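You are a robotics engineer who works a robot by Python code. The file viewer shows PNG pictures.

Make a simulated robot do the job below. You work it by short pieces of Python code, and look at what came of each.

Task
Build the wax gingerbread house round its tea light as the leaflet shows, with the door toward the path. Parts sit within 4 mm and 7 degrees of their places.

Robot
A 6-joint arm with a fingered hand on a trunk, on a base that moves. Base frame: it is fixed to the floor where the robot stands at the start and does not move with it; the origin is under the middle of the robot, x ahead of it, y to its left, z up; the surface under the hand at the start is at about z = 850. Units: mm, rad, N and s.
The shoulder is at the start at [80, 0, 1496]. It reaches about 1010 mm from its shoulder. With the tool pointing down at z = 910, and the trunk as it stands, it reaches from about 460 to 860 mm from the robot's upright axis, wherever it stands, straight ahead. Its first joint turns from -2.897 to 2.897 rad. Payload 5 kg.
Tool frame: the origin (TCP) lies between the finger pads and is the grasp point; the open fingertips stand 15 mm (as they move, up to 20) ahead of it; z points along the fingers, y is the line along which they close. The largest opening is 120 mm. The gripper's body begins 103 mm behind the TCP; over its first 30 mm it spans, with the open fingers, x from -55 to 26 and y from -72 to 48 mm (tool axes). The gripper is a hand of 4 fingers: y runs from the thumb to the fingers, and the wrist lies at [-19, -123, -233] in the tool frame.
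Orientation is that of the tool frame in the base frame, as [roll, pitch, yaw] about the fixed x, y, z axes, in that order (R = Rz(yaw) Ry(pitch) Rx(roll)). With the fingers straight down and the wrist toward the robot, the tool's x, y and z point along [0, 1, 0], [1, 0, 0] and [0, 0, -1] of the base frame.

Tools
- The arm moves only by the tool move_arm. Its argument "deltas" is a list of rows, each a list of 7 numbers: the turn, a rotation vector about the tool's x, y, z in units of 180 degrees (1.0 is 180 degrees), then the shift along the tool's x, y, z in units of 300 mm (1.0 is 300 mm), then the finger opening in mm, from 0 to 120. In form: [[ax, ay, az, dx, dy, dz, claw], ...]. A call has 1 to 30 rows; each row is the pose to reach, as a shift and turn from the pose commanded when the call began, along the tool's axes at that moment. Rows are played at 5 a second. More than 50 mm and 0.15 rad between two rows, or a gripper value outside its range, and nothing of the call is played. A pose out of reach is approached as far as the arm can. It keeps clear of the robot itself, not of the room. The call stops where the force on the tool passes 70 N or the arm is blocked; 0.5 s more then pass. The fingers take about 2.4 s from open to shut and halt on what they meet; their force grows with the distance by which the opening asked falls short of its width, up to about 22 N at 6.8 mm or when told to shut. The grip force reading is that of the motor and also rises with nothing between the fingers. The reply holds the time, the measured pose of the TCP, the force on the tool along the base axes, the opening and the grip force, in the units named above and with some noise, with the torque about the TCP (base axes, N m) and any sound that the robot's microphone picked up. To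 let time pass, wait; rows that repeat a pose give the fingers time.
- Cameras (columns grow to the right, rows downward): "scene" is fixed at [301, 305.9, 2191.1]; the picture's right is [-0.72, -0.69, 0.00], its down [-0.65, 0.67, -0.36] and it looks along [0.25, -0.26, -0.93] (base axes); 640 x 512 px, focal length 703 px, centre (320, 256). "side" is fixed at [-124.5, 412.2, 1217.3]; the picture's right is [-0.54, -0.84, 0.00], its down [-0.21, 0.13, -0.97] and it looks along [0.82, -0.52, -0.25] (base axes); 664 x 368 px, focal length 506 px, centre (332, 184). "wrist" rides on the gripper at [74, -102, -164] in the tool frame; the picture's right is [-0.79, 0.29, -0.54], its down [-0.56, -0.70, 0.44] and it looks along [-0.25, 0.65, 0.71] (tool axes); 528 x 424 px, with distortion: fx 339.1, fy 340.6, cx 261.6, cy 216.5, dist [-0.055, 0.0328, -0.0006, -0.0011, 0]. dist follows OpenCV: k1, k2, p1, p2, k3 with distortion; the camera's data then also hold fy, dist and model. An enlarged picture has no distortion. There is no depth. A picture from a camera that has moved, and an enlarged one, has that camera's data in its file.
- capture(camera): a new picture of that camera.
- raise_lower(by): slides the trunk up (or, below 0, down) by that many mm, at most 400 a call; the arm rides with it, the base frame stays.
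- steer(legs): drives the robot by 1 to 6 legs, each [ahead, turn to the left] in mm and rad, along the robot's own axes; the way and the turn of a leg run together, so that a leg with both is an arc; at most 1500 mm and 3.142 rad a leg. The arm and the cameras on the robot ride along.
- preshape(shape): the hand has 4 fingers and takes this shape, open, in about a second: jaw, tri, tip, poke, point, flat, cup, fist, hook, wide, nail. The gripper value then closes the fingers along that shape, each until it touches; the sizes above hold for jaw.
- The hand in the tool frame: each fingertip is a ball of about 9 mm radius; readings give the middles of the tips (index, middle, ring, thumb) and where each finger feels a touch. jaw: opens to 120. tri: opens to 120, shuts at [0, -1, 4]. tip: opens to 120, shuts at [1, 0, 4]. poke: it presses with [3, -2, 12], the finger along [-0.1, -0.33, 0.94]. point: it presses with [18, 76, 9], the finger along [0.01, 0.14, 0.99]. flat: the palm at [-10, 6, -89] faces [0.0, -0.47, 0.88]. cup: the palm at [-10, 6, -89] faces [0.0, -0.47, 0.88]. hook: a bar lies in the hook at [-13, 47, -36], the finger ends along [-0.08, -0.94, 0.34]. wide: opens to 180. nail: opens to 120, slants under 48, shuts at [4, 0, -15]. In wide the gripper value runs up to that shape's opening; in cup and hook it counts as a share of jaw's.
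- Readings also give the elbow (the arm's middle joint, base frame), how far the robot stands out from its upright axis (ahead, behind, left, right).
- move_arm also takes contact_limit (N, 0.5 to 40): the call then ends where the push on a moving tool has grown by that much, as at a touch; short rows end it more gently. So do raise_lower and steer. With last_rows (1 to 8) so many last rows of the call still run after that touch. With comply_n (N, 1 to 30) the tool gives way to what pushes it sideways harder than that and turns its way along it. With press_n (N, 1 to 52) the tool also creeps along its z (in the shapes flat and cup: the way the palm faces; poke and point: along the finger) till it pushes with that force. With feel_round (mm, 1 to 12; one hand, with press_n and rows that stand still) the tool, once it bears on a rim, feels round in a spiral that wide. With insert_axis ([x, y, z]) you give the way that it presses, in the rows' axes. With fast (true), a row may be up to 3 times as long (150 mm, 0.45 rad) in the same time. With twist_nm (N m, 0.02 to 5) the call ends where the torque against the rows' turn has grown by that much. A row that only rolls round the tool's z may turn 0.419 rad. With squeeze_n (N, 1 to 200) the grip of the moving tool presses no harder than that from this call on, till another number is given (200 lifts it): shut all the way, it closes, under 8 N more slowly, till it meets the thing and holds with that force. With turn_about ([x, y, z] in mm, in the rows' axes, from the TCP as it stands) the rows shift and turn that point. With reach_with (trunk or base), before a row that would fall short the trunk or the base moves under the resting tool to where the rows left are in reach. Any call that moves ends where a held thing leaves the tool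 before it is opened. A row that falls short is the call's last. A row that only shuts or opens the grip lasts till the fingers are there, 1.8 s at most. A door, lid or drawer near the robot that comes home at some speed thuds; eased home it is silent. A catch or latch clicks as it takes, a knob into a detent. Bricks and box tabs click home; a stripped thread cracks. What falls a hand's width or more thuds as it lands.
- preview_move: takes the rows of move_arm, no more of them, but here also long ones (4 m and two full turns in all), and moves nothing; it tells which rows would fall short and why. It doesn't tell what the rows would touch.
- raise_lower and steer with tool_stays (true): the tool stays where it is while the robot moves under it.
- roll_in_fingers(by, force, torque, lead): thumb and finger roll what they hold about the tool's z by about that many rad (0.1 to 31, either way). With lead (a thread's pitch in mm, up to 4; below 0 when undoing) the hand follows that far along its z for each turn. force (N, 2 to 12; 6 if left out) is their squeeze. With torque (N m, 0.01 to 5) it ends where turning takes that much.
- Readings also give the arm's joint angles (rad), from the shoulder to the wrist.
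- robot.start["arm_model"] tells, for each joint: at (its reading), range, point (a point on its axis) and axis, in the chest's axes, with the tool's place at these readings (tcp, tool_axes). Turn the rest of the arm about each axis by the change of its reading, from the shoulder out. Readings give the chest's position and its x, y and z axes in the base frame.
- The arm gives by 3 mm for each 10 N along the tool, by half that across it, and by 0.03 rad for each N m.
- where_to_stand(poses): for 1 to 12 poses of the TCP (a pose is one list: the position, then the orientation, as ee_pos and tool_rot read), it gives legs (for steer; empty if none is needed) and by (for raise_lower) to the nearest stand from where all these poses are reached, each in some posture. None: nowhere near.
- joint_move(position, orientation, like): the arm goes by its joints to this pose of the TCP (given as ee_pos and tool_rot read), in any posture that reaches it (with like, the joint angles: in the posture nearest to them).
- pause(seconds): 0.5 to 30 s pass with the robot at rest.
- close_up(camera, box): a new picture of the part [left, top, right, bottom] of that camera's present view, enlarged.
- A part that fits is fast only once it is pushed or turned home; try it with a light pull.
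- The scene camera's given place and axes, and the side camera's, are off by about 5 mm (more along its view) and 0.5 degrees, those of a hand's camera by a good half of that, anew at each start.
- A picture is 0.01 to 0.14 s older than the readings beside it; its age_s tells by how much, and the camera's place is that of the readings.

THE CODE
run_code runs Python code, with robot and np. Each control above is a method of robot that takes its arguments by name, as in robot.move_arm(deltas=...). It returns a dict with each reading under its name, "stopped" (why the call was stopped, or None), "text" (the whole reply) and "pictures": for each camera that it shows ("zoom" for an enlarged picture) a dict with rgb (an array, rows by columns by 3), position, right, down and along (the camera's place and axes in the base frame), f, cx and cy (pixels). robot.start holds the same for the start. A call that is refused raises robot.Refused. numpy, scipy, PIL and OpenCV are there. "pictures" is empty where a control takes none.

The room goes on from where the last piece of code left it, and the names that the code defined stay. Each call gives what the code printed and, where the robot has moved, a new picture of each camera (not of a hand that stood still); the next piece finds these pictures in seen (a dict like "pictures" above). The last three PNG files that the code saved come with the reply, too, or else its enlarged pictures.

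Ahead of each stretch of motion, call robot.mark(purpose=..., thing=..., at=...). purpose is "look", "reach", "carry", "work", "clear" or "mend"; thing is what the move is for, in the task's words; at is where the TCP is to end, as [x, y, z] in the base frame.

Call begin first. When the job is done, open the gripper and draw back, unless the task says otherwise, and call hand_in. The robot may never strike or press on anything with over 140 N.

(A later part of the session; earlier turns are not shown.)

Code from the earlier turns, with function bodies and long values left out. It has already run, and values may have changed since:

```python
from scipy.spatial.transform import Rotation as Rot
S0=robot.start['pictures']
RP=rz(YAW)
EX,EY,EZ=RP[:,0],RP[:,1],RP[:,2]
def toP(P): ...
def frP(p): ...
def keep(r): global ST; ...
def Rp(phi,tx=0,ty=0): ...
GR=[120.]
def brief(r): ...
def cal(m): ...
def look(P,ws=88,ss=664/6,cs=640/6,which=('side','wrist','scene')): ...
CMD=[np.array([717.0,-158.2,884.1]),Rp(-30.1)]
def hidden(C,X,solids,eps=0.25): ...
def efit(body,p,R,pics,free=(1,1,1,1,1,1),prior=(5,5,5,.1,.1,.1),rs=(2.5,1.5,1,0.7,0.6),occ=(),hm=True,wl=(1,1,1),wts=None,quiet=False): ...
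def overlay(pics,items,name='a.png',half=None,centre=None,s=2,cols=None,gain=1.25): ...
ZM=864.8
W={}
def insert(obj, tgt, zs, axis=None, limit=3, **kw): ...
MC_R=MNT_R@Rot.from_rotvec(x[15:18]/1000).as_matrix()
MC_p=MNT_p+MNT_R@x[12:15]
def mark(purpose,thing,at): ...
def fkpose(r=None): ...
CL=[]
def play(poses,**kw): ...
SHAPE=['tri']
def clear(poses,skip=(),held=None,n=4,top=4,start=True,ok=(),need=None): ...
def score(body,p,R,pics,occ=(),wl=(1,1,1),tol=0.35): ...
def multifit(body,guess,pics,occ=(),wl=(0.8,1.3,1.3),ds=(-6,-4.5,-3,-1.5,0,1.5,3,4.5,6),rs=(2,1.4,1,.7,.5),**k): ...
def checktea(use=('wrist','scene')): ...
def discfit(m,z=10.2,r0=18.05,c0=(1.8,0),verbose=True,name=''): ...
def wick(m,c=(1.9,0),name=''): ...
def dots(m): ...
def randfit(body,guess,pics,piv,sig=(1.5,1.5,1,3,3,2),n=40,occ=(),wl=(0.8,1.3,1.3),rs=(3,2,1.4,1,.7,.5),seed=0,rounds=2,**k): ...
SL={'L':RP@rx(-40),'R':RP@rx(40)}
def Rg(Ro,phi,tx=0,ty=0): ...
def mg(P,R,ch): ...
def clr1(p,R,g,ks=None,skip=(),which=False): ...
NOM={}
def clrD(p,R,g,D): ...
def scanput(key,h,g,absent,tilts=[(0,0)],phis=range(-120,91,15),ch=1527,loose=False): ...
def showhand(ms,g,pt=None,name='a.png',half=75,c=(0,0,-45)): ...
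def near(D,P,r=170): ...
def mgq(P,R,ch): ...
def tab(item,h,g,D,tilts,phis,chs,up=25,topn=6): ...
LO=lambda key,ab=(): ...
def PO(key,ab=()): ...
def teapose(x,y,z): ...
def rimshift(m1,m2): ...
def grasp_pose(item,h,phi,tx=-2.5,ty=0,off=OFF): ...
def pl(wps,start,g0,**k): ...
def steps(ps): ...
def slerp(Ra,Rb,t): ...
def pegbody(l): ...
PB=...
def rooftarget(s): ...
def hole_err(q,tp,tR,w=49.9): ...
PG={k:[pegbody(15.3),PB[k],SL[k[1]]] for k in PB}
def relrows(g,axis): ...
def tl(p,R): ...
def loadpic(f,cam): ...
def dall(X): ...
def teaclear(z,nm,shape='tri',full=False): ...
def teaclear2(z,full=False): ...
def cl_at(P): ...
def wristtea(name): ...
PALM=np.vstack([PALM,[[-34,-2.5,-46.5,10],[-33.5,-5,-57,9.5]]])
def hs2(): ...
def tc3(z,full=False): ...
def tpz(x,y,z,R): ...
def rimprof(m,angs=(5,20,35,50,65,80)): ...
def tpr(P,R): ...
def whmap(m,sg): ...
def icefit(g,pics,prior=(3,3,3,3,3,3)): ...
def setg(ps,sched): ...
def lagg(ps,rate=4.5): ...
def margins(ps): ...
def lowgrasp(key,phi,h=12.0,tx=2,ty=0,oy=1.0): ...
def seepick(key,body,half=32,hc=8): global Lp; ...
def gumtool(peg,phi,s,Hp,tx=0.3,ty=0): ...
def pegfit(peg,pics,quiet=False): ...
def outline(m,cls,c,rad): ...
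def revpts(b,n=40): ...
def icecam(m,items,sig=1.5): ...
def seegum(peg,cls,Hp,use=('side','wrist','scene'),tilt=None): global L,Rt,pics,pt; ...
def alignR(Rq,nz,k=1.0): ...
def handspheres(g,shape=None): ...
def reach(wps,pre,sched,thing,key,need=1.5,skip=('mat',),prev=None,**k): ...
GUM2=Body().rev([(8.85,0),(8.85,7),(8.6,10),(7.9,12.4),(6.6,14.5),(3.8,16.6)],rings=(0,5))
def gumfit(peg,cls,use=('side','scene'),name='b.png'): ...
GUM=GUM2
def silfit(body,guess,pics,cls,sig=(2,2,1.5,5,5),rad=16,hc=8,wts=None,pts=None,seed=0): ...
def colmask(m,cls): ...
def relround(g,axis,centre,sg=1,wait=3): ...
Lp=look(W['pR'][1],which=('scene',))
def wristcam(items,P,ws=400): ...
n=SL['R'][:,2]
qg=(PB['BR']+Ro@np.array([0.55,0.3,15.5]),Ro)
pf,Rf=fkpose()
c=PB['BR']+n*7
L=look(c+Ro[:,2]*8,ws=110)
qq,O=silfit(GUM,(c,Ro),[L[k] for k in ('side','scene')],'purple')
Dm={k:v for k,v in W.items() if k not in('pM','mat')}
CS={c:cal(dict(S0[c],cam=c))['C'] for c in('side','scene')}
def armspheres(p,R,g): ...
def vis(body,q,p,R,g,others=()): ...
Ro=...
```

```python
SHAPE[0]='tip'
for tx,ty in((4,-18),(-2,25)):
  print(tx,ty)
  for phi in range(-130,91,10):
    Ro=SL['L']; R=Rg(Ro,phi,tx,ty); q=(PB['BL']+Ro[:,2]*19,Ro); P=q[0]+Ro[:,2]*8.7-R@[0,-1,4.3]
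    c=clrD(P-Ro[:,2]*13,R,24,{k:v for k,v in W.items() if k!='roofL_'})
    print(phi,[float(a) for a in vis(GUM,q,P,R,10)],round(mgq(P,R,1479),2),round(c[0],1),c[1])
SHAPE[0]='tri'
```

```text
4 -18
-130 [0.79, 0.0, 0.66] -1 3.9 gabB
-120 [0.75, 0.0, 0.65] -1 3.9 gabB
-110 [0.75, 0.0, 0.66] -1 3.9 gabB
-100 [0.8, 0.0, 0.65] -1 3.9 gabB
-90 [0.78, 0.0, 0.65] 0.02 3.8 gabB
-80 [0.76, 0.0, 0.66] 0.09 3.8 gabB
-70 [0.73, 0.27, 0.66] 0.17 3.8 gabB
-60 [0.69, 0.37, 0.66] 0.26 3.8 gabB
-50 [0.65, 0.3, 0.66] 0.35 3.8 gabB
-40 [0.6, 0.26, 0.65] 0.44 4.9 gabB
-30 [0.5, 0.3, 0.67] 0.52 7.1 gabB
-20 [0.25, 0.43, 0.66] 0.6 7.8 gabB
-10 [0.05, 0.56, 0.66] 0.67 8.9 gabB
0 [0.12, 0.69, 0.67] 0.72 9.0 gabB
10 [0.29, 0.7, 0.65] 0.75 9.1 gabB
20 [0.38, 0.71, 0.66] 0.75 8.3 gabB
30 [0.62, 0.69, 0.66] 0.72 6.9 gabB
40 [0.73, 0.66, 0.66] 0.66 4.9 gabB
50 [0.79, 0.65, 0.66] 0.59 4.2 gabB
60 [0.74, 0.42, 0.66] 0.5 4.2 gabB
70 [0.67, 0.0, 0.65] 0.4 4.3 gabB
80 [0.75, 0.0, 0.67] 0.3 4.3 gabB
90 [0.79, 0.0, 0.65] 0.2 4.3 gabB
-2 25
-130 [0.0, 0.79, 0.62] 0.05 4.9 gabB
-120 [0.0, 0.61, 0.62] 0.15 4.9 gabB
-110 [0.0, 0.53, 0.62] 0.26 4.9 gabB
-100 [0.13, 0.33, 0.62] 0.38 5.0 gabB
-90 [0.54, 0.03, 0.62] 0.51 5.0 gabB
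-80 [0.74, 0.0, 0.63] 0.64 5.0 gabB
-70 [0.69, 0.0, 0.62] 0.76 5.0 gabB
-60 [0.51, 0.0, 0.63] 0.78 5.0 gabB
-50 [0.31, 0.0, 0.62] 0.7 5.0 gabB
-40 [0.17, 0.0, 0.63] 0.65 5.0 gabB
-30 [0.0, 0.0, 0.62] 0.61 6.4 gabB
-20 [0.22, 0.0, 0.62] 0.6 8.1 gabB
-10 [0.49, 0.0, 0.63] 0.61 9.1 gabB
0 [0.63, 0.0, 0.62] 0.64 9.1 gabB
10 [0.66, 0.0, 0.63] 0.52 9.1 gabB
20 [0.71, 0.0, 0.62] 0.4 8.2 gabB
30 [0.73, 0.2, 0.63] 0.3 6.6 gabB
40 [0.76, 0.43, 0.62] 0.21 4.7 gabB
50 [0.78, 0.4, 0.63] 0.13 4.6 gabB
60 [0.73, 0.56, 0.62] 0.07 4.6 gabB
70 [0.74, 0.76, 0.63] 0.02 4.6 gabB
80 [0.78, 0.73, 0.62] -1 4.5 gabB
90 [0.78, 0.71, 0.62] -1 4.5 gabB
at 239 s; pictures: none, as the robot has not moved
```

```python
SHAPE[0]='tip'
print({k:toP(v[1]).round(1).tolist() for k,v in NOM.items()})
def scan(item,h,g,D,tilts,phis,visb=None,up=18):
    b,p,Ro=item
    for t in tilts:
        s=''
        for ph in phis:
            R=Rp(ph,*t); P=p+EZ*h-R@[0,-1,4.3]; c=min(clrD(P+EZ*u,R,g,near(D,p)) for u in(0,15)); m=min(mgq(P,R,1479),mgq(P+EZ*25,R,1479))
            s+=' | %d m%.2f c%.0f'%(ph,m,c[0])
            if visb: v=vis(visb,(p+EZ*up,Ro),P+EZ*up,R,g-12); s+=' v%.1f/%.1f'%tuple(v[:2])
        print('  ',t,s)
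ex=lambda *k:{a:b for a,b in W.items() if a not in k+('mat',)}
print('ridge pick'); scan(W['ridge'],8.7,26,ex('ridge'),[(0,0),(0,-10),(0,-20),(0,10)],[72,-108])
print('ridge put'); scan(NOM['ridge'],11,26,ex('ridge'),[(0,0),(0,-10),(0,-20),(0,10)],[90,-90])
print('chim pick'); scan(W['chim'],14,30,ex('chim'),[(0,0),(0,-15),(0,15)],range(-90,91,30))
print('chim put'); scan(NOM['chim'],14,30,ex('chim'),[(0,0),(0,-15),(0,15)],range(-90,91,30),visb=W['chim'][0])
SHAPE[0]='tri'
```

```text
{'roofL_': [0.2, 38.6, 79.7], 'gumLF': [-49.8, 42.5, 84.3], 'gumLB': [50.2, 42.5, 84.3], 'roofR_': [0.2, -38.6, 79.7], 'gumRF': [-49.8, -42.5, 84.3], 'gumRB': [50.2, -42.5, 84.3], 'ridge_': [0.2, -0.0, 105.2], 'chim_': [0.2, -0.0, 117.2], 'treeL_': [-91.0, 71.0, 0.0], 'treeR_': [-91.0, -71.0, 0.0], 'snow_': [-95.0, -32.0, 0.0]}
ridge pick
   (0, 0)  | 72 m-1.00 c21 | -108 m-1.00 c30
   (0, -10)  | 72 m-1.00 c28 | -108 m-1.00 c22
   (0, -20)  | 72 m-1.00 c27 | -108 m-1.00 c17
   (0, 10)  | 72 m-1.00 c16 | -108 m0.60 c36
ridge put
Traceback (most recent call last):
  File "code196", line 14, in <module>
    print('ridge put'); scan(NOM['ridge'],11,26,ex('ridge'),[(0,0),(0,-10),(0,-20),(0,10)],[90,-90])
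                             ~~~^^^^^^^^^
KeyError: 'ridge'
at 239 s; pictures: none, as the robot has not moved
```

```python
SHAPE[0]='tip'
print('ridge pick'); scan(W['ridge'],8.7,26,ex('ridge'),[(0,4),(0,8),(0,12),(0,16)],[72,-108])
print('ridge put'); scan(NOM['ridge_'],11,26,ex('ridge'),[(0,0),(0,8),(0,12),(0,16)],[90,-90])
print('chim pick'); scan(W['chim'],14,30,ex('chim'),[(0,0),(0,-15),(0,15)],range(-120,31,30))
print('chim put'); scan(NOM['chim_'],14,30,ex('chim'),[(0,0),(0,-15),(0,15)],range(-120,31,30),visb=W['chim'][0])
for k,h,g in(('treeL',20,36),('snow',11,38),('treeR',20,36)):
    print(k,'pick'); scan(W[k],h,g,ex(k),[(0,0),(0,15),(0,30),(0,-15)],range(-120,61,30))
    print(k,'put'); scan(NOM[k+'_'],h,g,ex(k),[(0,0),(0,15),(0,30),(0,-15)],range(-120,61,30),visb=W[k][0])
SHAPE[0]='tri'
```

```text
ridge pick
   (0, 4)  | 72 m-1.00 c19 | -108 m-1.00 c32
   (0, 8)  | 72 m-1.00 c18 | -108 m0.52 c36
   (0, 12)  | 72 m-1.00 c15 | -108 m0.67 c37
   (0, 16)  | 72 m-1.00 c11 | -108 m0.71 c37
ridge put
   (0, 0)  | 90 m-1.00 c2 | -90 m0.04 c2
   (0, 8)  | 90 m-1.00 c2 | -90 m0.12 c2
   (0, 12)  | 90 m-1.00 c2 | -90 m0.18 c2
   (0, 16)  | 90 m-1.00 c2 | -90 m0.23 c2
chim pick
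   (0, 0)  | -120 m0.27 c47 | -90 m0.54 c39 | -60 m0.75 c43 | -30 m0.78 c54 | 0 m0.61 c70 | 30 m0.39 c52
   (0, -15)  | -120 m0.17 c54 | -90 m0.39 c39 | -60 m0.66 c35 | -30 m0.84 c44 | 0 m0.78 c53 | 30 m0.54 c39
   (0, 15)  | -120 m0.45 c40 | -90 m0.74 c39 | -60 m0.85 c50 | -30 m0.73 c67 | 0 m0.50 c85 | 30 m0.32 c64
chim put
   (0, 0)  | -120 m-1.00 c13 v1.0/0.1 | -90 m0.01 c15 v0.8/0.0 | -60 m0.23 c13 v0.6/0.0 | -30 m0.36 c9 v0.5/0.5 | 0 m0.33 c16 v0.7/0.9 | 30 m0.18 c9 v1.0/1.0
   (0, -15)  | -120 m-1.00 c13 v1.0/0.6 | -90 m-1.00 c15 v0.9/0.8 | -60 m0.13 c13 v0.6/0.0 | -30 m0.33 c9 v0.3/0.0 | 0 m0.42 c16 v0.6/0.0 | 30 m0.32 c9 v1.0/0.1
   (0, 15)  | -120 m-1.00 c13 v1.0/0.0 | -90 m0.18 c15 v0.7/0.0 | -60 m0.39 c13 v0.5/0.5 | -30 m0.42 c9 v0.6/0.9 | 0 m0.29 c15 v0.7/0.9 | 30 m0.09 c9 v1.0/1.0
treeL pick
   (0, 0)  | -120 m0.03 c59 | -90 m0.16 c75 | -60 m0.39 c57 | -30 m0.64 c43 | 0 m0.79 c40 | 30 m0.72 c39 | 60 m0.51 c39
   (0, 15)  | -120 m0.07 c71 | -90 m0.29 c78 | -60 m0.58 c67 | -30 m0.82 c49 | 0 m0.82 c40 | 30 m0.63 c33 | 60 m0.41 c29
   (0, 30)  | -120 m0.16 c77 | -90 m0.47 c78 | -60 m0.85 c56 | -30 m0.83 c44 | 0 m0.85 c40 | 30 m0.57 c26 | 60 m0.17 c20
   (0, -15)  | -120 m-1.00 c45 | -90 m0.11 c58 | -60 m0.26 c44 | -30 m0.51 c37 | 0 m0.75 c40 | 30 m0.83 c46 | 60 m0.68 c51
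treeL put
   (0, 0)  | -120 m-1.00 c11 v0.9/0.0 | -90 m0.10 c-2 v0.8/0.0 | -60 m0.41 c-12 v0.6/0.0 | -30 m0.41 c-16 v0.5/0.4 | 0 m0.44 c-15 v0.7/0.8 | 30 m0.39 c-15 v0.9/0.6 | 60 m0.12 c-12 v0.9/0.2
   (0, 15)  | -120 m-1.00 c11 v0.7/0.0 | -90 m0.32 c11 v0.8/0.5 | -60 m0.40 c-8 v0.5/0.7 | -30 m0.41 c-16 v0.6/1.0 | 0 m0.52 c-16 v0.8/0.8 | 30 m0.24 c-16 v0.9/0.8 | 60 m-1.00 c-13 v0.9/0.8
   (0, 30)  | -120 m0.15 c11 v0.5/0.7 | -90 m0.46 c11 v0.5/1.0 | -60 m0.40 c2 v0.3/1.0 | -30 m0.49 c-16 v0.7/0.9 | 0 m0.44 c-19 v0.8/0.8 | 30 m0.14 c-17 v0.9/0.8 | 60 m-1.00 c-15 v0.9/0.8
   (0, -15)  | -120 m-1.00 c-4 v0.9/0.3 | -90 m-1.00 c-13 v0.8/0.3 | -60 m0.22 c-17 v0.7/0.0 | -30 m0.47 c-15 v0.3/0.0 | 0 m0.40 c-16 v0.6/0.0 | 30 m0.44 c-4 v0.9/0.0 | 60 m0.31 c-3 v0.9/0.0
snow pick
   (0, 0)  | -120 m-1.00 c-7 | -90 m0.45 c-0 | -60 m0.65 c-8 | -30 m0.85 c-14 | 0 m0.90 c-16 | 30 m0.78 c-13 | 60 m0.56 c-3
   (0, 15)  | -120 m0.38 c-3 | -90 m0.56 c-0 | -60 m0.82 c-5 | -30 m0.96 c-14 | 0 m0.88 c-16 | 30 m0.64 c-14 | 60 m-1.00 c-7
   (0, 30)  | -120 m0.45 c-0 | -90 m0.75 c-0 | -60 m1.07 c-8 | -30 m1.08 c-13 | 0 m0.86 c-16 | 30 m-1.00 c-14 | 60 m-1.00 c-8
   (0, -15)  | -120 m-1.00 c-9 | -90 m-1.00 c-0 | -60 m0.56 c-9 | -30 m0.77 c-15 | 0 m0.94 c-17 | 30 m0.90 c-13 | 60 m0.70 c-0
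snow put
   (0, 0)  | -120 m-1.00 c-9 v1.0/0.0 | -90 m0.27 c1 v0.8/0.0 | -60 m0.54 c-12 v0.5/0.0 | -30 m0.51 c-16 v0.5/0.5 | 0 m0.57 c-16 v0.9/1.0 | 30 m0.32 c-18 v1.0/1.0 | 60 m0.07 c-15 v1.0/0.4
   (0, 15)  | -120 m0.16 c1 v0.8/0.0 | -90 m0.51 c2 v0.8/0.1 | -60 m0.49 c-6 v0.2/0.9 | -30 m0.56 c-14 v0.7/1.0 | 0 m0.44 c-16 v0.9/1.0 | 30 m0.18 c-16 v1.0/1.0 | 60 m-1.00 c-16 v1.0/1.0
   (0, 30)  | -120 m0.37 c2 v0.7/0.9 | -90 m0.50 c2 v0.5/1.0 | -60 m0.51 c1 v0.4/1.0 | -30 m0.66 c-14 v0.7/1.0 | 0 m0.35 c-16 v0.9/1.0 | 30 m0.09 c-16 v1.0/1.0 | 60 m-1.00 c-16 v1.0/1.0
   (0, -15)  | -120 m-1.00 c-19 v1.0/0.5 | -90 m0.10 c-15 v0.8/0.5 | -60 m0.40 c-18 v0.7/0.0 | -30 m0.53 c-16 v0.2/0.0 | 0 m0.51 c-16 v0.8/0.0 | 30 m0.53 c-15 v1.0/0.0 | 60 m0.22 c-11 v1.0/0.0
treeR pick
   (0, 0)  | -120 m-1.00 c134 | -90 m0.47 c134 | -60 m0.76 c146 | -30 m0.67 c146 | 0 m-1.00 c158 | 30 m-1.00 c160 | 60 m-1.00 c146
   (0, 15)  | -120 m0.44 c123 | -90 m0.85 c135 | -60 m0.82 c157 | -30 m-1.00 c160 | 0 m-1.00 c194 | 30 m-1.00 c172 | 60 m-1.00 c152
   (0, 30)  | -120 m0.82 c101 | -90 m0.98 c135 | -60 m0.75 c161 | -30 m-1.00 c180 | 0 m-1.00 c194 | 30 m-1.00 c178 | 60 m-1.00 c158
   (0, -15)  | -120 m-1.00 c128 | -90 m-1.00 c121 | -60 m0.54 c121 | -30 m0.80 c121 | 0 m0.68 c121 | 30 m-1.00 c139 | 60 m-1.00 c139
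treeR put
   (0, 0)  | -120 m0.02 c-15 v0.9/0.0 | -90 m0.31 c-2 v0.8/0.0 | -60 m0.57 c9 v0.6/0.1 | -30 m0.55 c2 v0.5/0.5 | 0 m0.53 c-14 v0.8/0.8 | 30 m0.29 c-15 v0.9/0.8 | 60 m0.04 c-16 v0.9/0.5
   (0, 15)  | -120 m0.21 c-5 v0.9/0.0 | -90 m0.54 c11 v0.7/0.3 | -60 m0.52 c11 v0.5/0.7 | -30 m0.61 c7 v0.7/0.9 | 0 m0.41 c-9 v0.8/0.8 | 30 m0.16 c-15 v0.9/0.8 | 60 m-1.00 c-17 v0.9/0.9
   (0, 30)  | -120 m0.43 c4 v0.8/0.7 | -90 m0.52 c11 v0.5/0.8 | -60 m0.54 c11 v0.6/1.0 | -30 m0.63 c11 v0.7/0.9 | 0 m0.32 c-3 v0.8/0.8 | 30 m0.08 c-15 v0.9/0.8 | 60 m-1.00 c-18 v0.9/0.9
   (0, -15)  | -120 m-1.00 c-19 v0.9/0.5 | -90 m0.14 c-18 v0.8/0.6 | -60 m0.43 c-6 v0.7/0.0 | -30 m0.56 c-7 v0.4/0.0 | 0 m0.55 c-18 v0.7/0.1 | 30 m0.48 c-14 v0.9/0.1 | 60 m0.19 c-16 v0.9/0.0
at 239 s; pictures: none, as the robot has not moved
```

```python
W['gumRB']=[GUM,PB['BR']+n*6,SL['R']]
SHAPE[0]='tip'
tab(W['pM'],8.7,24,Dm,[(2,ty) for ty in(-16,-20,-24)],range(58,82,3),[1479],topn=6)
SHAPE[0]='tri'
p0,R0=CMD[0].copy(),CMD[1].copy()
rel_=relround(20,n,PB['BR'],sg=1)
rel_=[(p-n*0.7,R,g) for p,R,g in rel_[:3]]+[rel_[3]]
pr,Rr=rel_[-1][:2]
ret=[(pr+n*d,Rr,20) for d in(7,19,29)]
steps(rel_+ret); clear(rel_+ret,top=5)
SHAPE[0]='tip'; clear([(ret[-1][0],Rr,g) for g in(20,70,120)],start=False,top=5); SHAPE[0]='tri'
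```

```text
6.3 rack     phi   67 tilt (2, -16) [0.68]
     6.2 rack     phi   67 tilt (2, -20) [0.73]
     6.2 rack     phi   67 tilt (2, -24) [0.77]
     6.2 snow     phi   70 tilt (2, -24) [0.75]
     5.8 snow     phi   70 tilt (2, -20) [0.7]
     5.4 snow     phi   70 tilt (2, -16) [0.66]
   [ 48.7 -54.7  97.3] d 1 r 0.030 g 20
   [ 48.7 -54.7  97.3] d 0 r 0.000 g 20
   [ 48.7 -54.7  97.3] d 0 r 0.000 g 20
   [ 48.7 -55.5  98.2] d 1 r 0.000 g 20
   [ 48.7 -60.  103.5] d 7 r 0.000 g 20
   [ 48.7 -67.7 112.7] d 12 r 0.000 g 20
   [ 48.7 -74.1 120.4] d 10 r 0.000 g 20
clear [('gumRB', -3.7), ('roofR_', 1.7), ('gabB', 3.5), ('postBR', 14.4), ('wallR', 14.5)]
clear [('roofR_', 22.2), ('gumRB', 23.6), ('gabB', 25.7), ('gumRF', 27.0), ('gabF', 28.6)]
at 239 s; pictures: none, as the robot has not moved
```

```python
mark('clear','purple gumdrop',ret[-1][0])
r=play(rel_+ret,squeeze_n=200)
qq=gumfit('BR','purple')
```

```text
rows 7 ik [0.0, 0.39, 0.03]
t 240.8 pos [ 650.1 -173.9 1006.6] P [ 49.1  -74.9  119.84] phi -1.77 zdir [-0.02, 0.673, -0.739] F [0.1, -0.5, 0.6] open 17.7 gf 0.1 stopped None
   tips [12.2, 19.3, 5.5] [-10.8, 18.8, 4.3] [-1.3, -19.5, 4.7] chest [0.7, -0.8, 1478.9] ["joints allow a turn about the tool's z of: [1.571, -0.698]"]
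   err vs cmd [ 0.51 -0.7  -0.55] [ 4.23  2.62 -1.24]
   fk err [-0.28 -0.54 -1.3 ] [3.58 1.28 0.61]
Traceback (most recent call last):
  File "code199", line 3, in <module>
    qq=gumfit('BR','purple')
  File "code174", line 4, in gumfit
    Ro=SL[peg[1]]; g=(PB[peg]+Ro[:,2]*6.5,Ro); Lr=look(g[0]+Ro[:,2]*8,which=use); pp=[Lr[c] for c in use]
                                                  ~~~~^^^^^^^^^^^^^^^^^^^^^^^^^^
  File "code23", line 14, in look
    b=dict(b); b['cam']=c; cal(b); uv=P2(b,P); w={'wrist':ws,'side':ss,'scene':cs}[c]; W,H=SZ[c]; h=w*H/W
                                      ~~^^^^^
  File "code11", line 5, in P2
    def P2(m,P): return pr(P,m['C'],m['R'],m)
                        ~~^^^^^^^^^^^^^^^^^^^
TypeError: 'numpy.ndarray' object is not callable
at 241 s; pictures: scene, wrist, side
```

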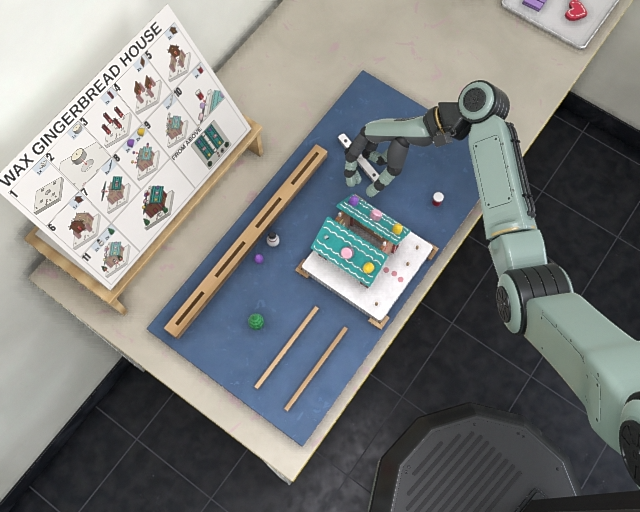

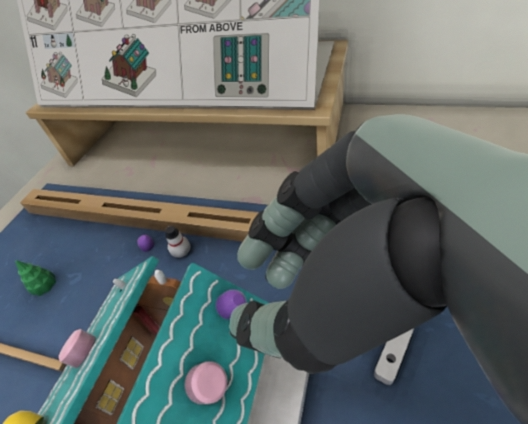

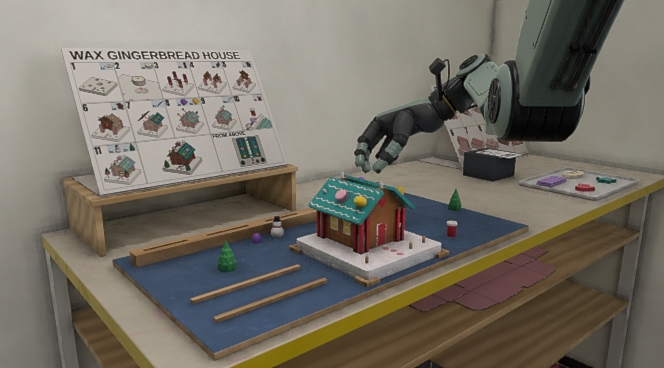

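```python
def pr(P,C,R,m):
    q=(np.asarray(P,float)-C)@R
    return np.stack([m['f']*q[...,0]/q[...,2]+m['cx'],m['f']*q[...,1]/q[...,2]+m['cy']],-1)
import types
FUN={k:v for k,v in globals().items() if isinstance(v,types.FunctionType)}
print(sorted(FUN))
pf,Rf=fkpose(); c=PB['BR']+n*6.3
L=look(c+n*8,ws=110); L['wrist']['C'],L['wrist']['R']=pf+Rf@MC_p,Rf@MC_R
qq,O=silfit(GUM,(c,SL['R']),[L[k] for k in ('side','scene')],'purple',sig=(2,2,2,10,10))
print('base vs peg',(qq[0]-PB['BR'])@SL['R'],'axis',np.degrees(qq[1][:,2]@SL['R'])[:2])
overlay([L[k] for k in('side','wrist','scene')],[(GUM,*qq),W['roofR_']],half=24,centre=c+n*6,gain=1.5)
```

```text
['BA', 'LO', 'P2', 'PO', 'Rg', 'Rp', 'Rtool', '_cm', '_hs', '_hs0', '_hs1', '_play', 'alignR', 'armspheres', 'at', 'boxb', 'brief', 'bring', 'bverts', 'bx', 'cal', 'camR', 'campose', 'carry_post', 'checktea', 'circ', 'cl_at', 'clear', 'clr1', 'clrD', 'cmask', 'colmask', 'cp', 'crop', 'cu', 'dall', 'discfit', 'dots', 'efit', 'elev', 'ex', 'extra', 'f', 'fk', 'fkpose', 'follow', 'frP', 'gaussian_filter', 'gc', 'grasp_pose', 'gumfit', 'gumtool', 'hand_items', 'handmask', 'handspheres', 'hidden', 'hole_err', 'hs2', 'hull_planes', 'icecam', 'icefit', 'ik', 'ikcheck', 'inhand', 'insert', 'jac', 'keep', 'lagg', 'least_squares', 'loadpic', 'look', 'lowgrasp', 'map_coordinates', 'margin', 'margins', 'mark', 'measure', 'mg', 'mgq', 'minimize', 'mkgable', 'mkpost', 'mkridge', 'mkroof', 'mkseat', 'mkwall', 'mosaic', 'move', 'multifit', 'near', 'ob', 'onz', 'outline', 'overlay', 'path', 'pegbody', 'pegfit', 'phi_of', 'pl', 'plan', 'plane', 'play', 'pose', 'pr', 'prep', 'ptop', 'rackocc', 'randfit', 'ray', 'reach', 'rebase', 'recal', 'refit_posts', 'rel', 'release', 'relround', 'relrows', 'render', 'revpts', 'rfit', 'rimprof', 'rimshift', 'rooftarget',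 'rpy', 'rx', 'ry', 'rz', 'scan', 'scanput', 'score', 'sdist', 'seegum', 'seeheld', 'seepick', 'seepost', 'seeseat', 'setcal', 'setg', 'sheet', 'show', 'showg', 'showhand', 'silfit', 'slerp', 'slot', 'slot_err', 'snap', 'statics', 'steps', 't2', 'tab', 'tc3', 'tcp_for', 'teaclear', 'teaclear2', 'teapose', 'tile', 'tips', 'tl', 'toP', 'toolfor', 'top', 'tpr', 'tpz', 'tri_rays', 'trunk', 'unpack', 'verts', 'vis', 'whmap', 'wick', 'wristcam', 'wristpose', 'wristtea', 'wsolids']
sil fit [('side', 36, 0, 71), ('scene', 108, 0, 168)] [(np.float64(30.9), [-1.0, 1.3, -1.5, 11.8, 5.5]), (np.float64(32.3), [0.0, 1.0, -1.5, 11.0, 2.6]), (np.float64(32.3), [0.0, 1.0, -1.5, 10.9, 2.7])]
base vs peg [-0.99  1.28  4.81] axis [  5.41 -11.72]
at 241 s; pictures: a.png
```

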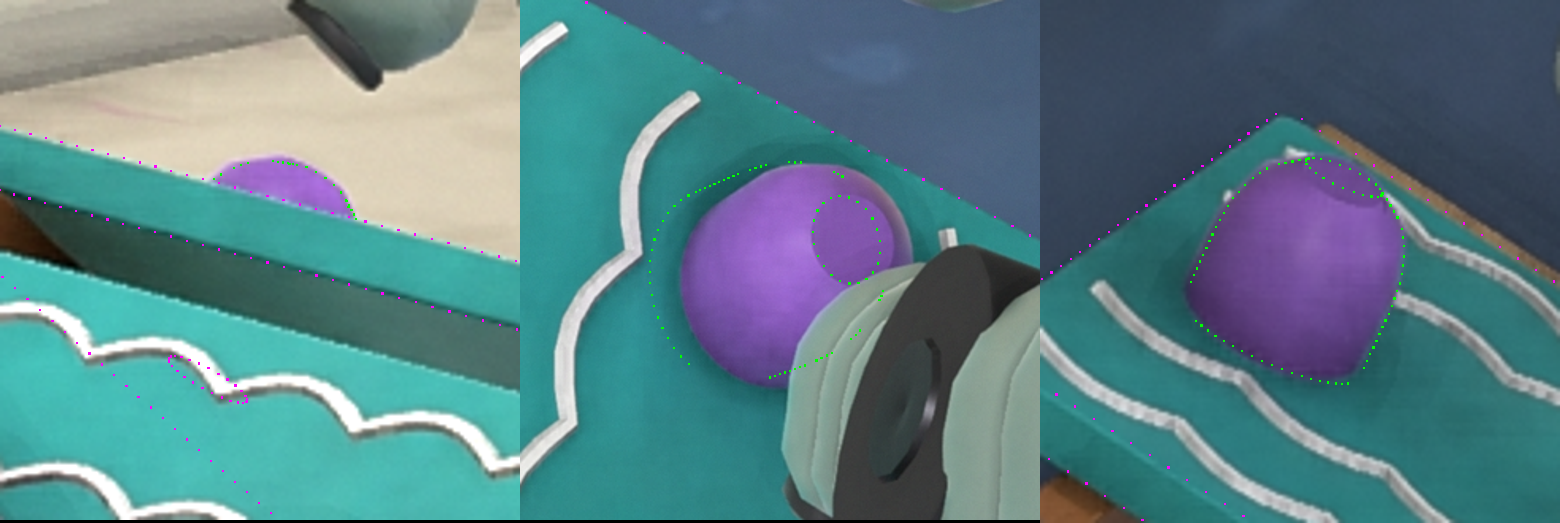

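```python
wc=L['wrist']; C0=wc['C'].copy()
Lw=look(W['roofR_'][1],ws=330,which=('wrist',))['wrist']; Lw['C'],Lw['R']=pf+Rf@MC_p,Rf@MC_R
z=icecam(Lw,[W['roofR_']]); wc['C']=Lw['C'].copy()
pp=[L[k] for k in('side','wrist','scene')]
for m in pp: m['hm']=np.zeros(m['rgb'].shape[:2],bool)
for use in ([0,2],[0,1,2]):
    q_=efit(GUM2,PB['BR']+n*6.2,SL['R'],[pp[i] for i in use],rs=(1.2,.8,.6,.5),prior=(1.5,1.5,1.5,.2,.2,.2),quiet=True)
    print((q_[0]-PB['BR'])@SL['R'],np.degrees(q_[1][:,2]@SL['R'])[:2],score(GUM2,*q_,pp).round())
overlay(pp,[(GUM2,*q_),W['roofR_']],half=24,centre=c+n*6,gain=1.5)
```

```text
ice cam shift [0.6  1.65 0.55] score 178
[-0.01 -0.45  4.93] [ 0.77 -0.72] [39. 22. 84.]
[-0.23  0.55  4.98] [ 2.25 -6.48] [42. 27. 85.]
at 241 s; pictures: a.png
```

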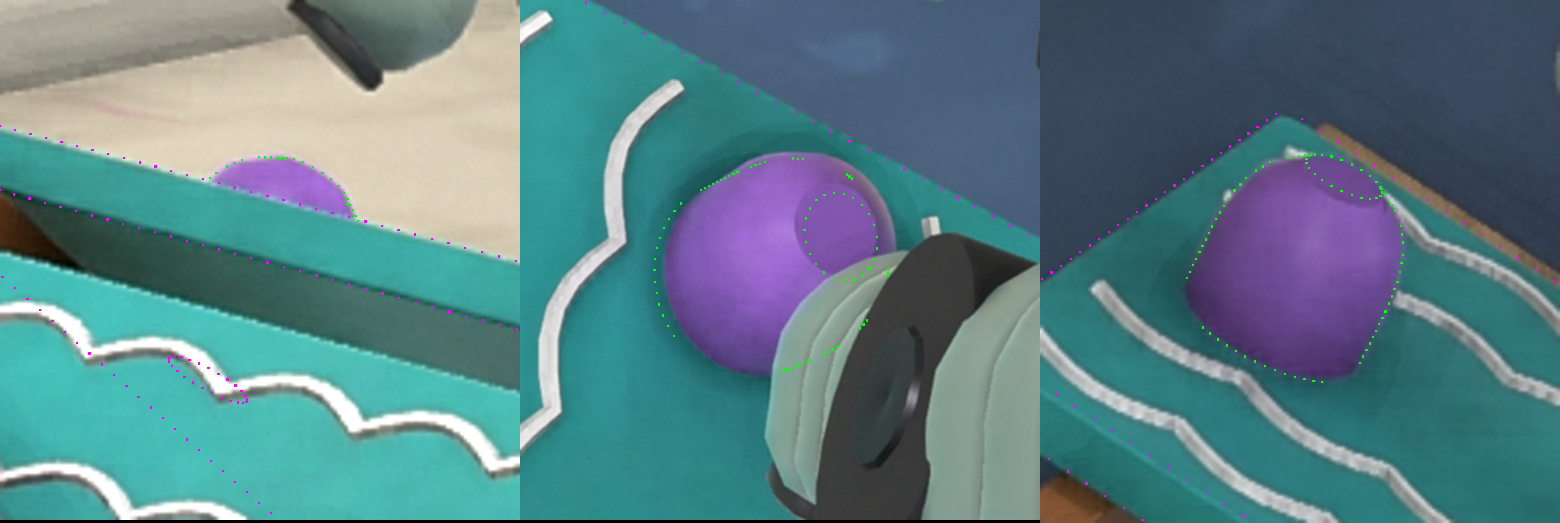

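```python
W['gumRB']=[GUM,PB['BR']+n*5.5,SL['R']]
pg,Rgm=lowgrasp('pM',68,h=13.4,tx=2,ty=-18,oy=0.5); pg=W['pM'][1]+EZ*8.7-Rgm@[0.5,-0.3,4.0]
print(toP(pg),pg[2]-ZM)
SHAPE[0]='tip'; p0,R0=CMD[0].copy(),CMD[1].copy()
wps=[(frP([70,-45,165]),slerp(R0,Rgm,0.3),24,40),(frP([140,105,135]),slerp(R0,Rgm,0.85),24,60),(pg+EZ*45-Rgm[:,2]*5,Rgm,24,30),(pg,Rgm,24)]
ps=setg(pl(wps,(p0,R0),24),{0:24}); steps(ps); print(margins(ps))
for rate in(4.5,7.5):
    g=120; pp_=[]
    for p,R,a in ps: g=max(a,g-rate*1.3); pp_.append((p,R,g))
    print([round(x[2]) for x in pp_]); clear(pp_,skip=('mat',),start=False,top=5)
SHAPE[0]='tri'
for t,r_ in enumerate(CL[-1:]): pass
```

```text
[154.93 127.61  -9.31] 12.646459712509682
   [ 49.9 -72.5 122.9] d 3 r 0.027 g 24
   [ 53.3 -67.9 130. ] d 9 r 0.076 g 24
   [ 58.9 -59.9 141.1] d 15 r 0.123 g 24
   [ 66.  -48.8 151.2] d 17 r 0.139 g 24
   [ 74.1 -34.6 157.6] d 18 r 0.139 g 24
   [ 83.6 -15.8 158.8] d 21 r 0.139 g 24
   [ 94.7   7.9 154.4] d 26 r 0.139 g 24
   [105.8  31.8 149.6] d 27 r 0.139 g 24
   [117.   55.8 144.7] d 27 r 0.139 g 24
   [128.   79.  136.4] d 27 r 0.139 g 24
   [138.4 100.5 119.7] d 29 r 0.139 g 24
   [147.3 117.5  84.3] d 40 r 0.135 g 24
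   [152.3 125.9  44.6] d 41 r 0.086 g 24
   [154.2 127.9  15.2] d 29 r 0.024 g 24
   [154.8 127.7  -2.8] d 18 r 0.001 g 24
   [154.9 127.6  -9.3] d 7 r 0.000 g 24
[0.38, 0.36, 0.34, 0.32, 0.3, 0.3, 0.32, 0.33, 0.35, 0.38, 0.43, 0.52, 0.62, 0.69, 0.74, 0.76]
[114, 108, 102, 97, 91, 85, 79, 73, 67, 62, 56, 50, 44, 38, 32, 26]
clear [('snow', 3.3), ('rack', 4.3), ('pM', 4.4), ('roofL_', 12.9), ('gabB', 14.1)]
[110, 100, 91, 81, 71, 62, 52, 42, 32, 24, 24, 24, 24, 24, 24, 24]
clear [('pM', 3.2), ('snow', 5.5), ('rack', 6.3), ('roofL_', 15.7), ('gabB', 18.3)]
at 241 s; pictures: none, as the robot has not moved
```

```python
mark('reach','purple gumdrop',pg)
r=keep(robot.preshape(shape='tip')); SHAPE[0]='tip'; GR[0]=120.; brief(r)
r=play(ps,squeeze_n=200)
seepick('pM',GUM)
```

```text
t 241.7 pos [ 649.9 -173.9 1006.4] P [ 48.9  -74.87 119.64] phi -1.63 zdir [-0.02, 0.671, -0.741] F [0.8, -0.5, -0.7] open 109.0 gf 0.1 stopped None
   tips [0.8, 67.9, 2.7]  [0.3, -67.0, 3.2] chest [0.7, -0.8, 1478.9] []
rows 16 ik [0.0, 0.3, 0.14]
t 245.4 pos [727.   41.2 878.7] P [154.56 127.73  -8.06] phi 67.33 zdir [0.278, -0.143, -0.95] F [0.0, 0.1, 4.0] open 24.7 gf 0.0 stopped None
   tips [0.9, 20.3, 4.9]  [-0.2, -22.4, 2.9] chest [-0.0, -0.7, 1478.9] ['touch: [[4.5, 21.7, 16.0], -, -, -]', "joints allow a turn about the tool's z of: [3.316, -0.873]"]
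   err vs cmd [-0.39  0.06  1.25] [ 6.04 -4.47 -0.88]
   fk err [-1.11  1.26  0.19] [ 6.48 -1.13  0.81]
elapsed 42.2 TCP over mat fk 12.8 read 13.9 part in tool by fk [-1.12 -1.08  3.9 ] touch [[4.0, 22.0, 16.0], None, None, None]
at 245 s; pictures: scene, wrist, side, a.png
```

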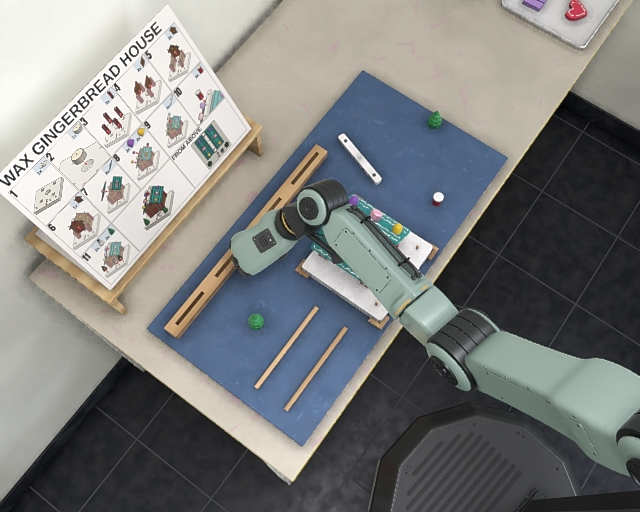

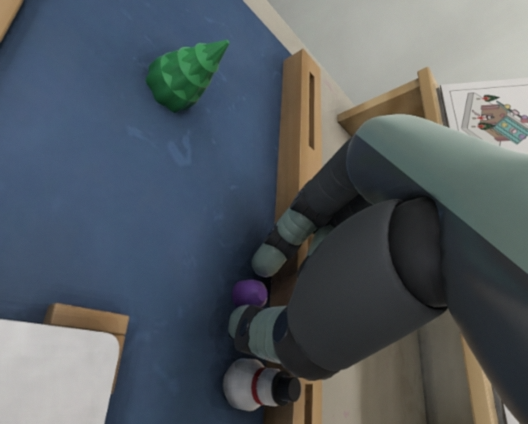

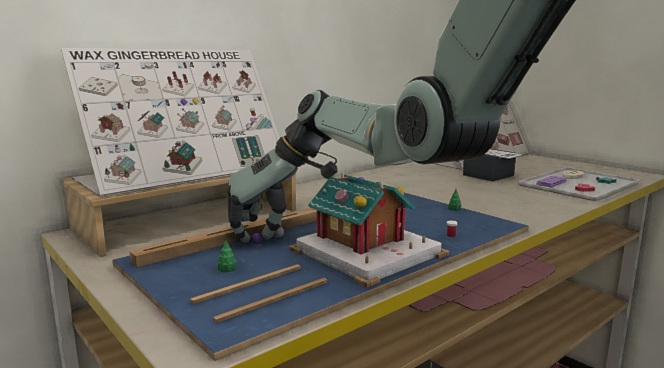

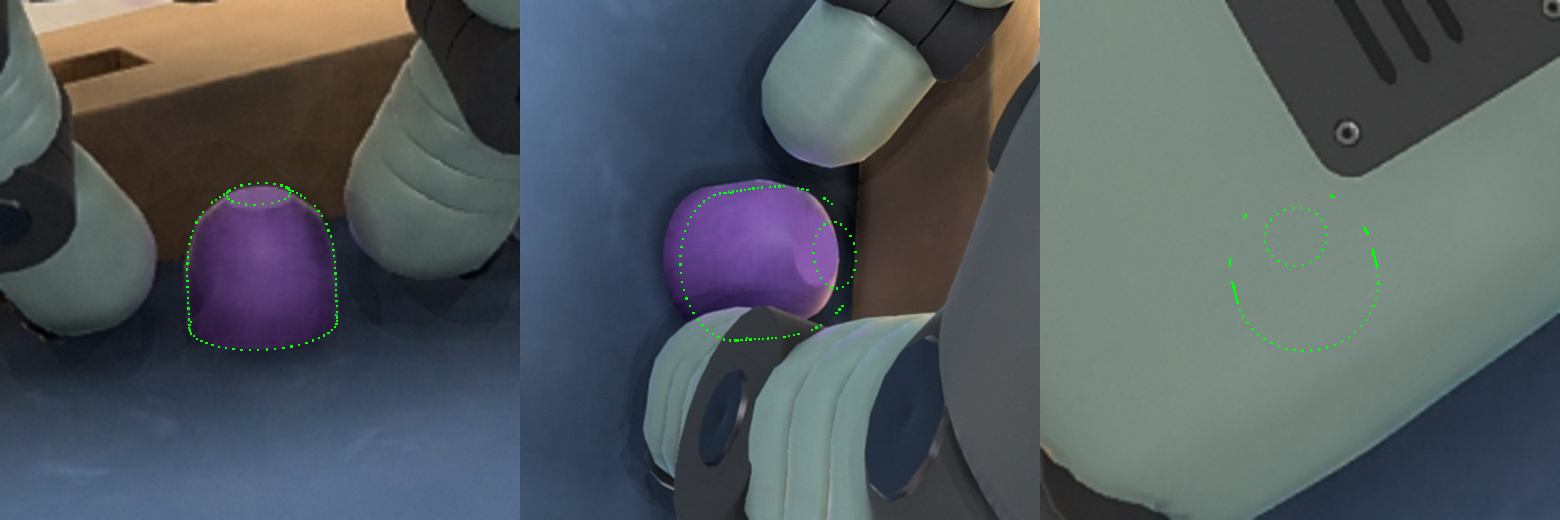

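```python
pf,Rf=fkpose(); wc=Lp['wrist']; wc['C'],wc['R']=pf+Rf@MC_p,Rf@MC_R
qq,O=silfit(GUM,(W['pM'][1],RP),[wc],'purple',sig=(3,3,.3,.1,.1))
print('shift',(qq[0]-W['pM'][1])@RP,'centre in tool',(qq[0]+EZ*8.7-pf)@Rf)
print(ST['fingertips'])
showhand([Lp['side']],24,half=45,c=(0,0,-5))
```

```text
sil fit [('wrist', 89, 0, 196)] [(np.float64(30.5), [-4.4, -0.9, -0.2, 0.0, 0.0]), (np.float64(30.5), [-4.4, -0.9, -0.2, 0.0, 0.0]), (np.float64(30.5), [-4.4, -1.0, -0.2, 0.0, 0.0])]
shift [-4.35 -0.94 -0.17] centre in tool [ 2.68 -3.6   3.76]
[[0.9, 20.3, 4.9], [-11.4, -4.3, -55.1], [-32.9, -8.0, -66.3], [-0.2, -22.4, 2.9]]
at 245 s; pictures: a.png
```

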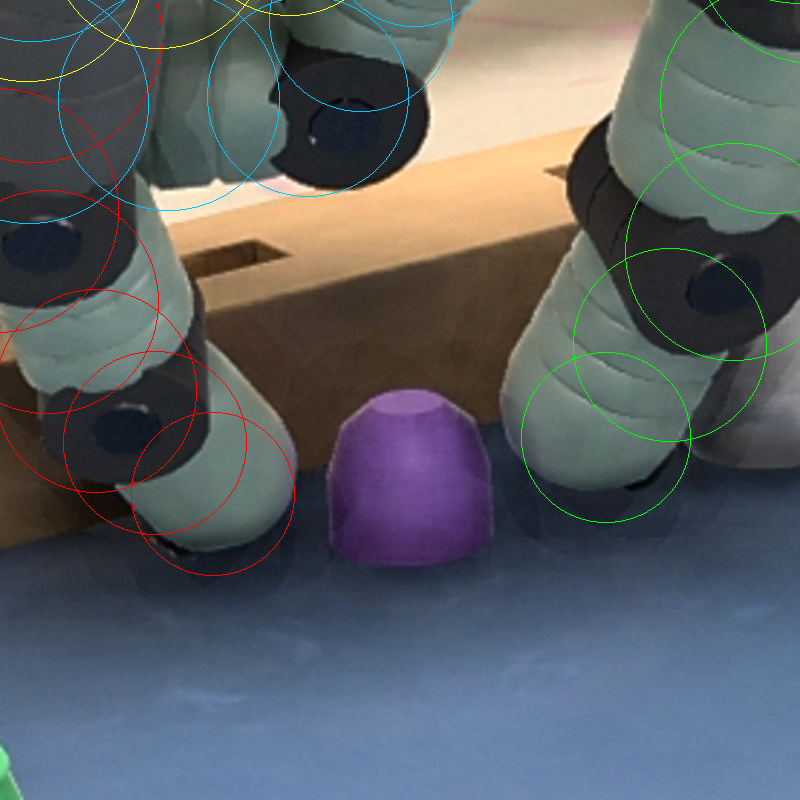

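```python
R1=Rot.from_rotvec(EZ*-0.031).as_matrix()@CMD[1]; p1=CMD[0]+EZ*0.5+CMD[1][:,0]*[1,1,0]*0.4-CMD[1][:,1]*0.6
r=play([(p1,R1,0)]*3,squeeze_n=6)
seepick('pM',GUM)
```

```text
rows 3 ik [0.0, 0.77, 0.04]
t 246.5 pos [726.2  43.  879.8] P [154.01 129.62  -6.96] phi 66.15 zdir [0.273, -0.147, -0.951] F [-1.5, 3.0, 6.2] open 2.1 gf 4.8 stopped None
   tips [1.1, 15.8, 7.5]  [-0.1, -13.1, 4.3] chest [-0.3, -0.1, 1478.9] ['mean force: [-0.09, 3.31, 5.64]', 'touch: [[3.2, 15.7, 13.8], -, -, [0.4, -7.0, 8.5]]', "joints allow a turn about the tool's z of: [3.316, -0.873]"]
   err vs cmd [-0.66  2.35  1.83] [ 7.65 -1.99  9.42]
   fk err [0.45 1.39 2.  ] [ 5.94 -3.46  7.56]
elapsed 43.3 TCP over mat fk 15.2 read 15.0 part in tool by fk [ 0.54 -1.1   5.82] touch [[3.0, 16.0, 14.0], None, None, [0.0, -7.0, 8.0]]
at 246 s; pictures: scene, wrist, side, a.png
```

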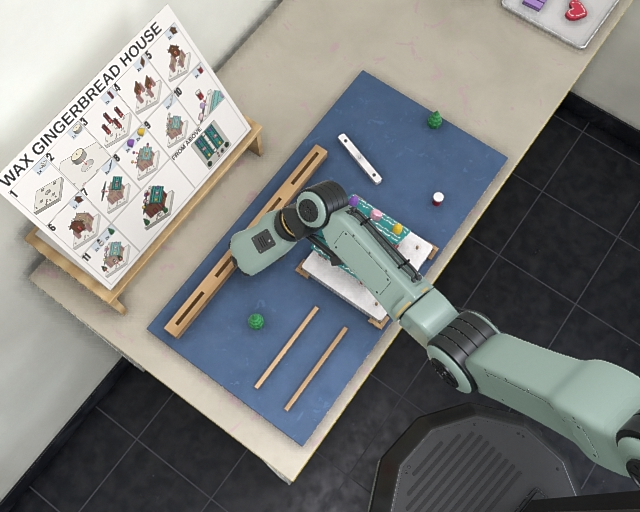

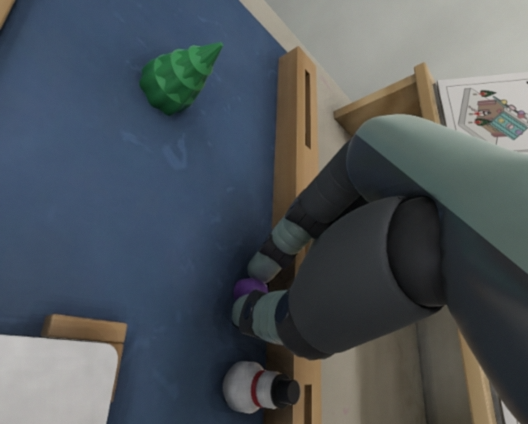

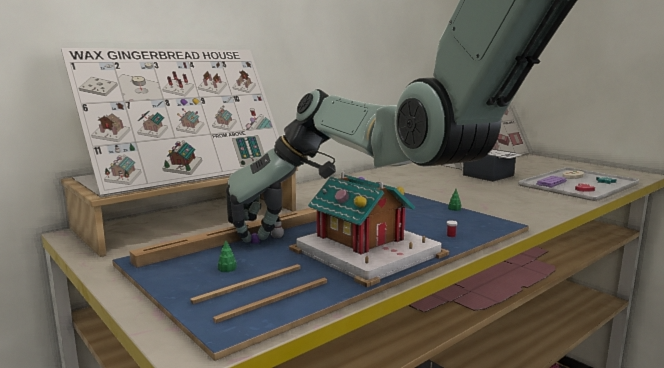

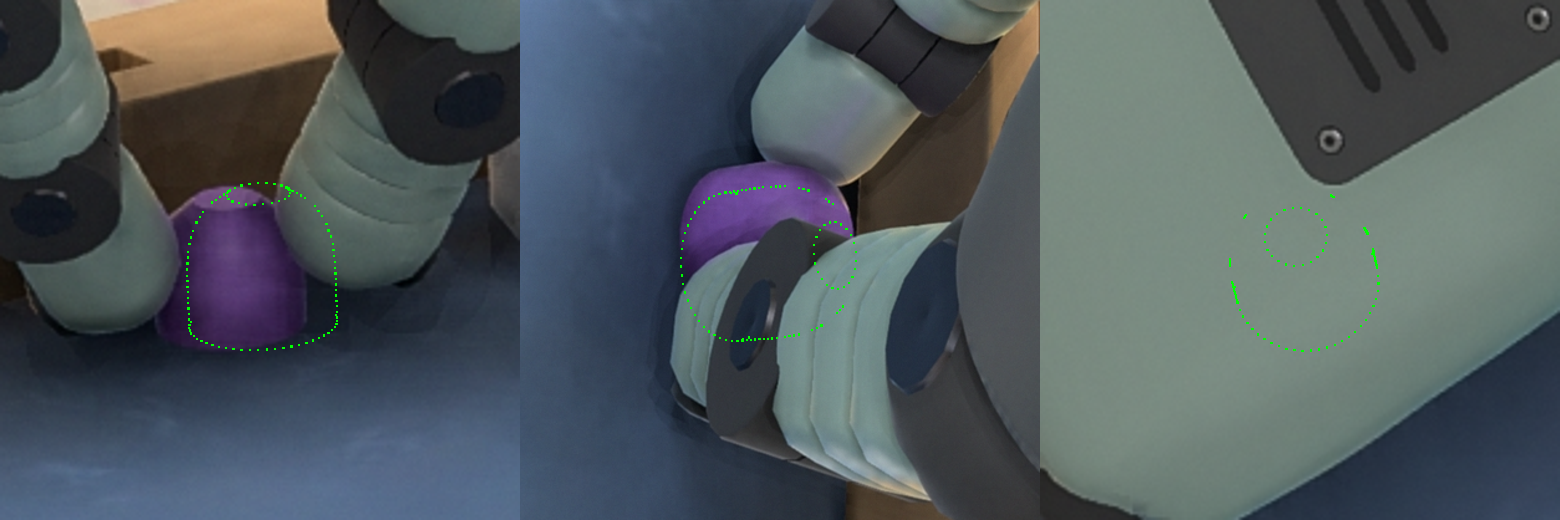

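```python
mark('carry','purple gumdrop',PB['BL']+SL['L'][:,2]*21)
r=play([(p1+EZ*5,R1,0),(p1+EZ*13,R1,0)])
pf,Rf=fkpose(); c=pf+Rf@[1,1,5]-EZ*10
L=look(c+EZ*8,ws=110); L['wrist']['C'],L['wrist']['R']=pf+Rf@MC_p,Rf@MC_R
qq,O=silfit(GUM,(c,RP),[L[k] for k in ('side','wrist')],'purple',sig=(3,3,3,8,8))
print('base',toP(qq[0]),'axis',np.degrees(qq[1][:,2]@RP)[:2],'in tool',(qq[0]-pf)@Rf)
overlay([L[k] for k in('side','wrist')],[(GUM,*qq)],half=26,centre=c+EZ*8,gain=1.7)
```

```text
rows 2 ik [0.0, 0.74, 0.03]
t 247.4 pos [726.3  40.2 889.7] P [153.73 126.83   2.94] phi 65.97 zdir [0.268, -0.153, -0.951] F [-0.4, 0.6, -0.3] open 5.9 gf 2.7 stopped None
   tips [1.8, 13.2, 5.4]  [-0.1, -14.5, 3.9] chest [0.5, -0.5, 1478.9] ['touch: [[0.3, 7.0, 7.2], -, -, [-1.2, -8.5, 7.3]]', "joints allow a turn about the tool's z of: [3.316, -1.047]"]
   err vs cmd [-0.56 -0.45 -1.27] [1.79 1.74 6.25]
   fk err [-1.86  0.24 -2.13] [1.59 4.76 4.43]
sil fit [('side', 54, 13, 175), ('wrist', 6, 25, 141)] [(np.float64(94.1), [-2.8, 1.7, 2.3, 8.5, 1.9]), (np.float64(94.1), [-2.8, 1.7, 2.3, 8.5, 1.9]), (np.float64(94.1), [-2.8, 1.7, 2.3, 8.5, 1.9])]
base [150.54 129.64 -10.7 ] axis [ 1.94 -8.46] in tool [ 6.43  1.64 11.31]
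at 247 s; pictures: scene, wrist, side, a.png
```

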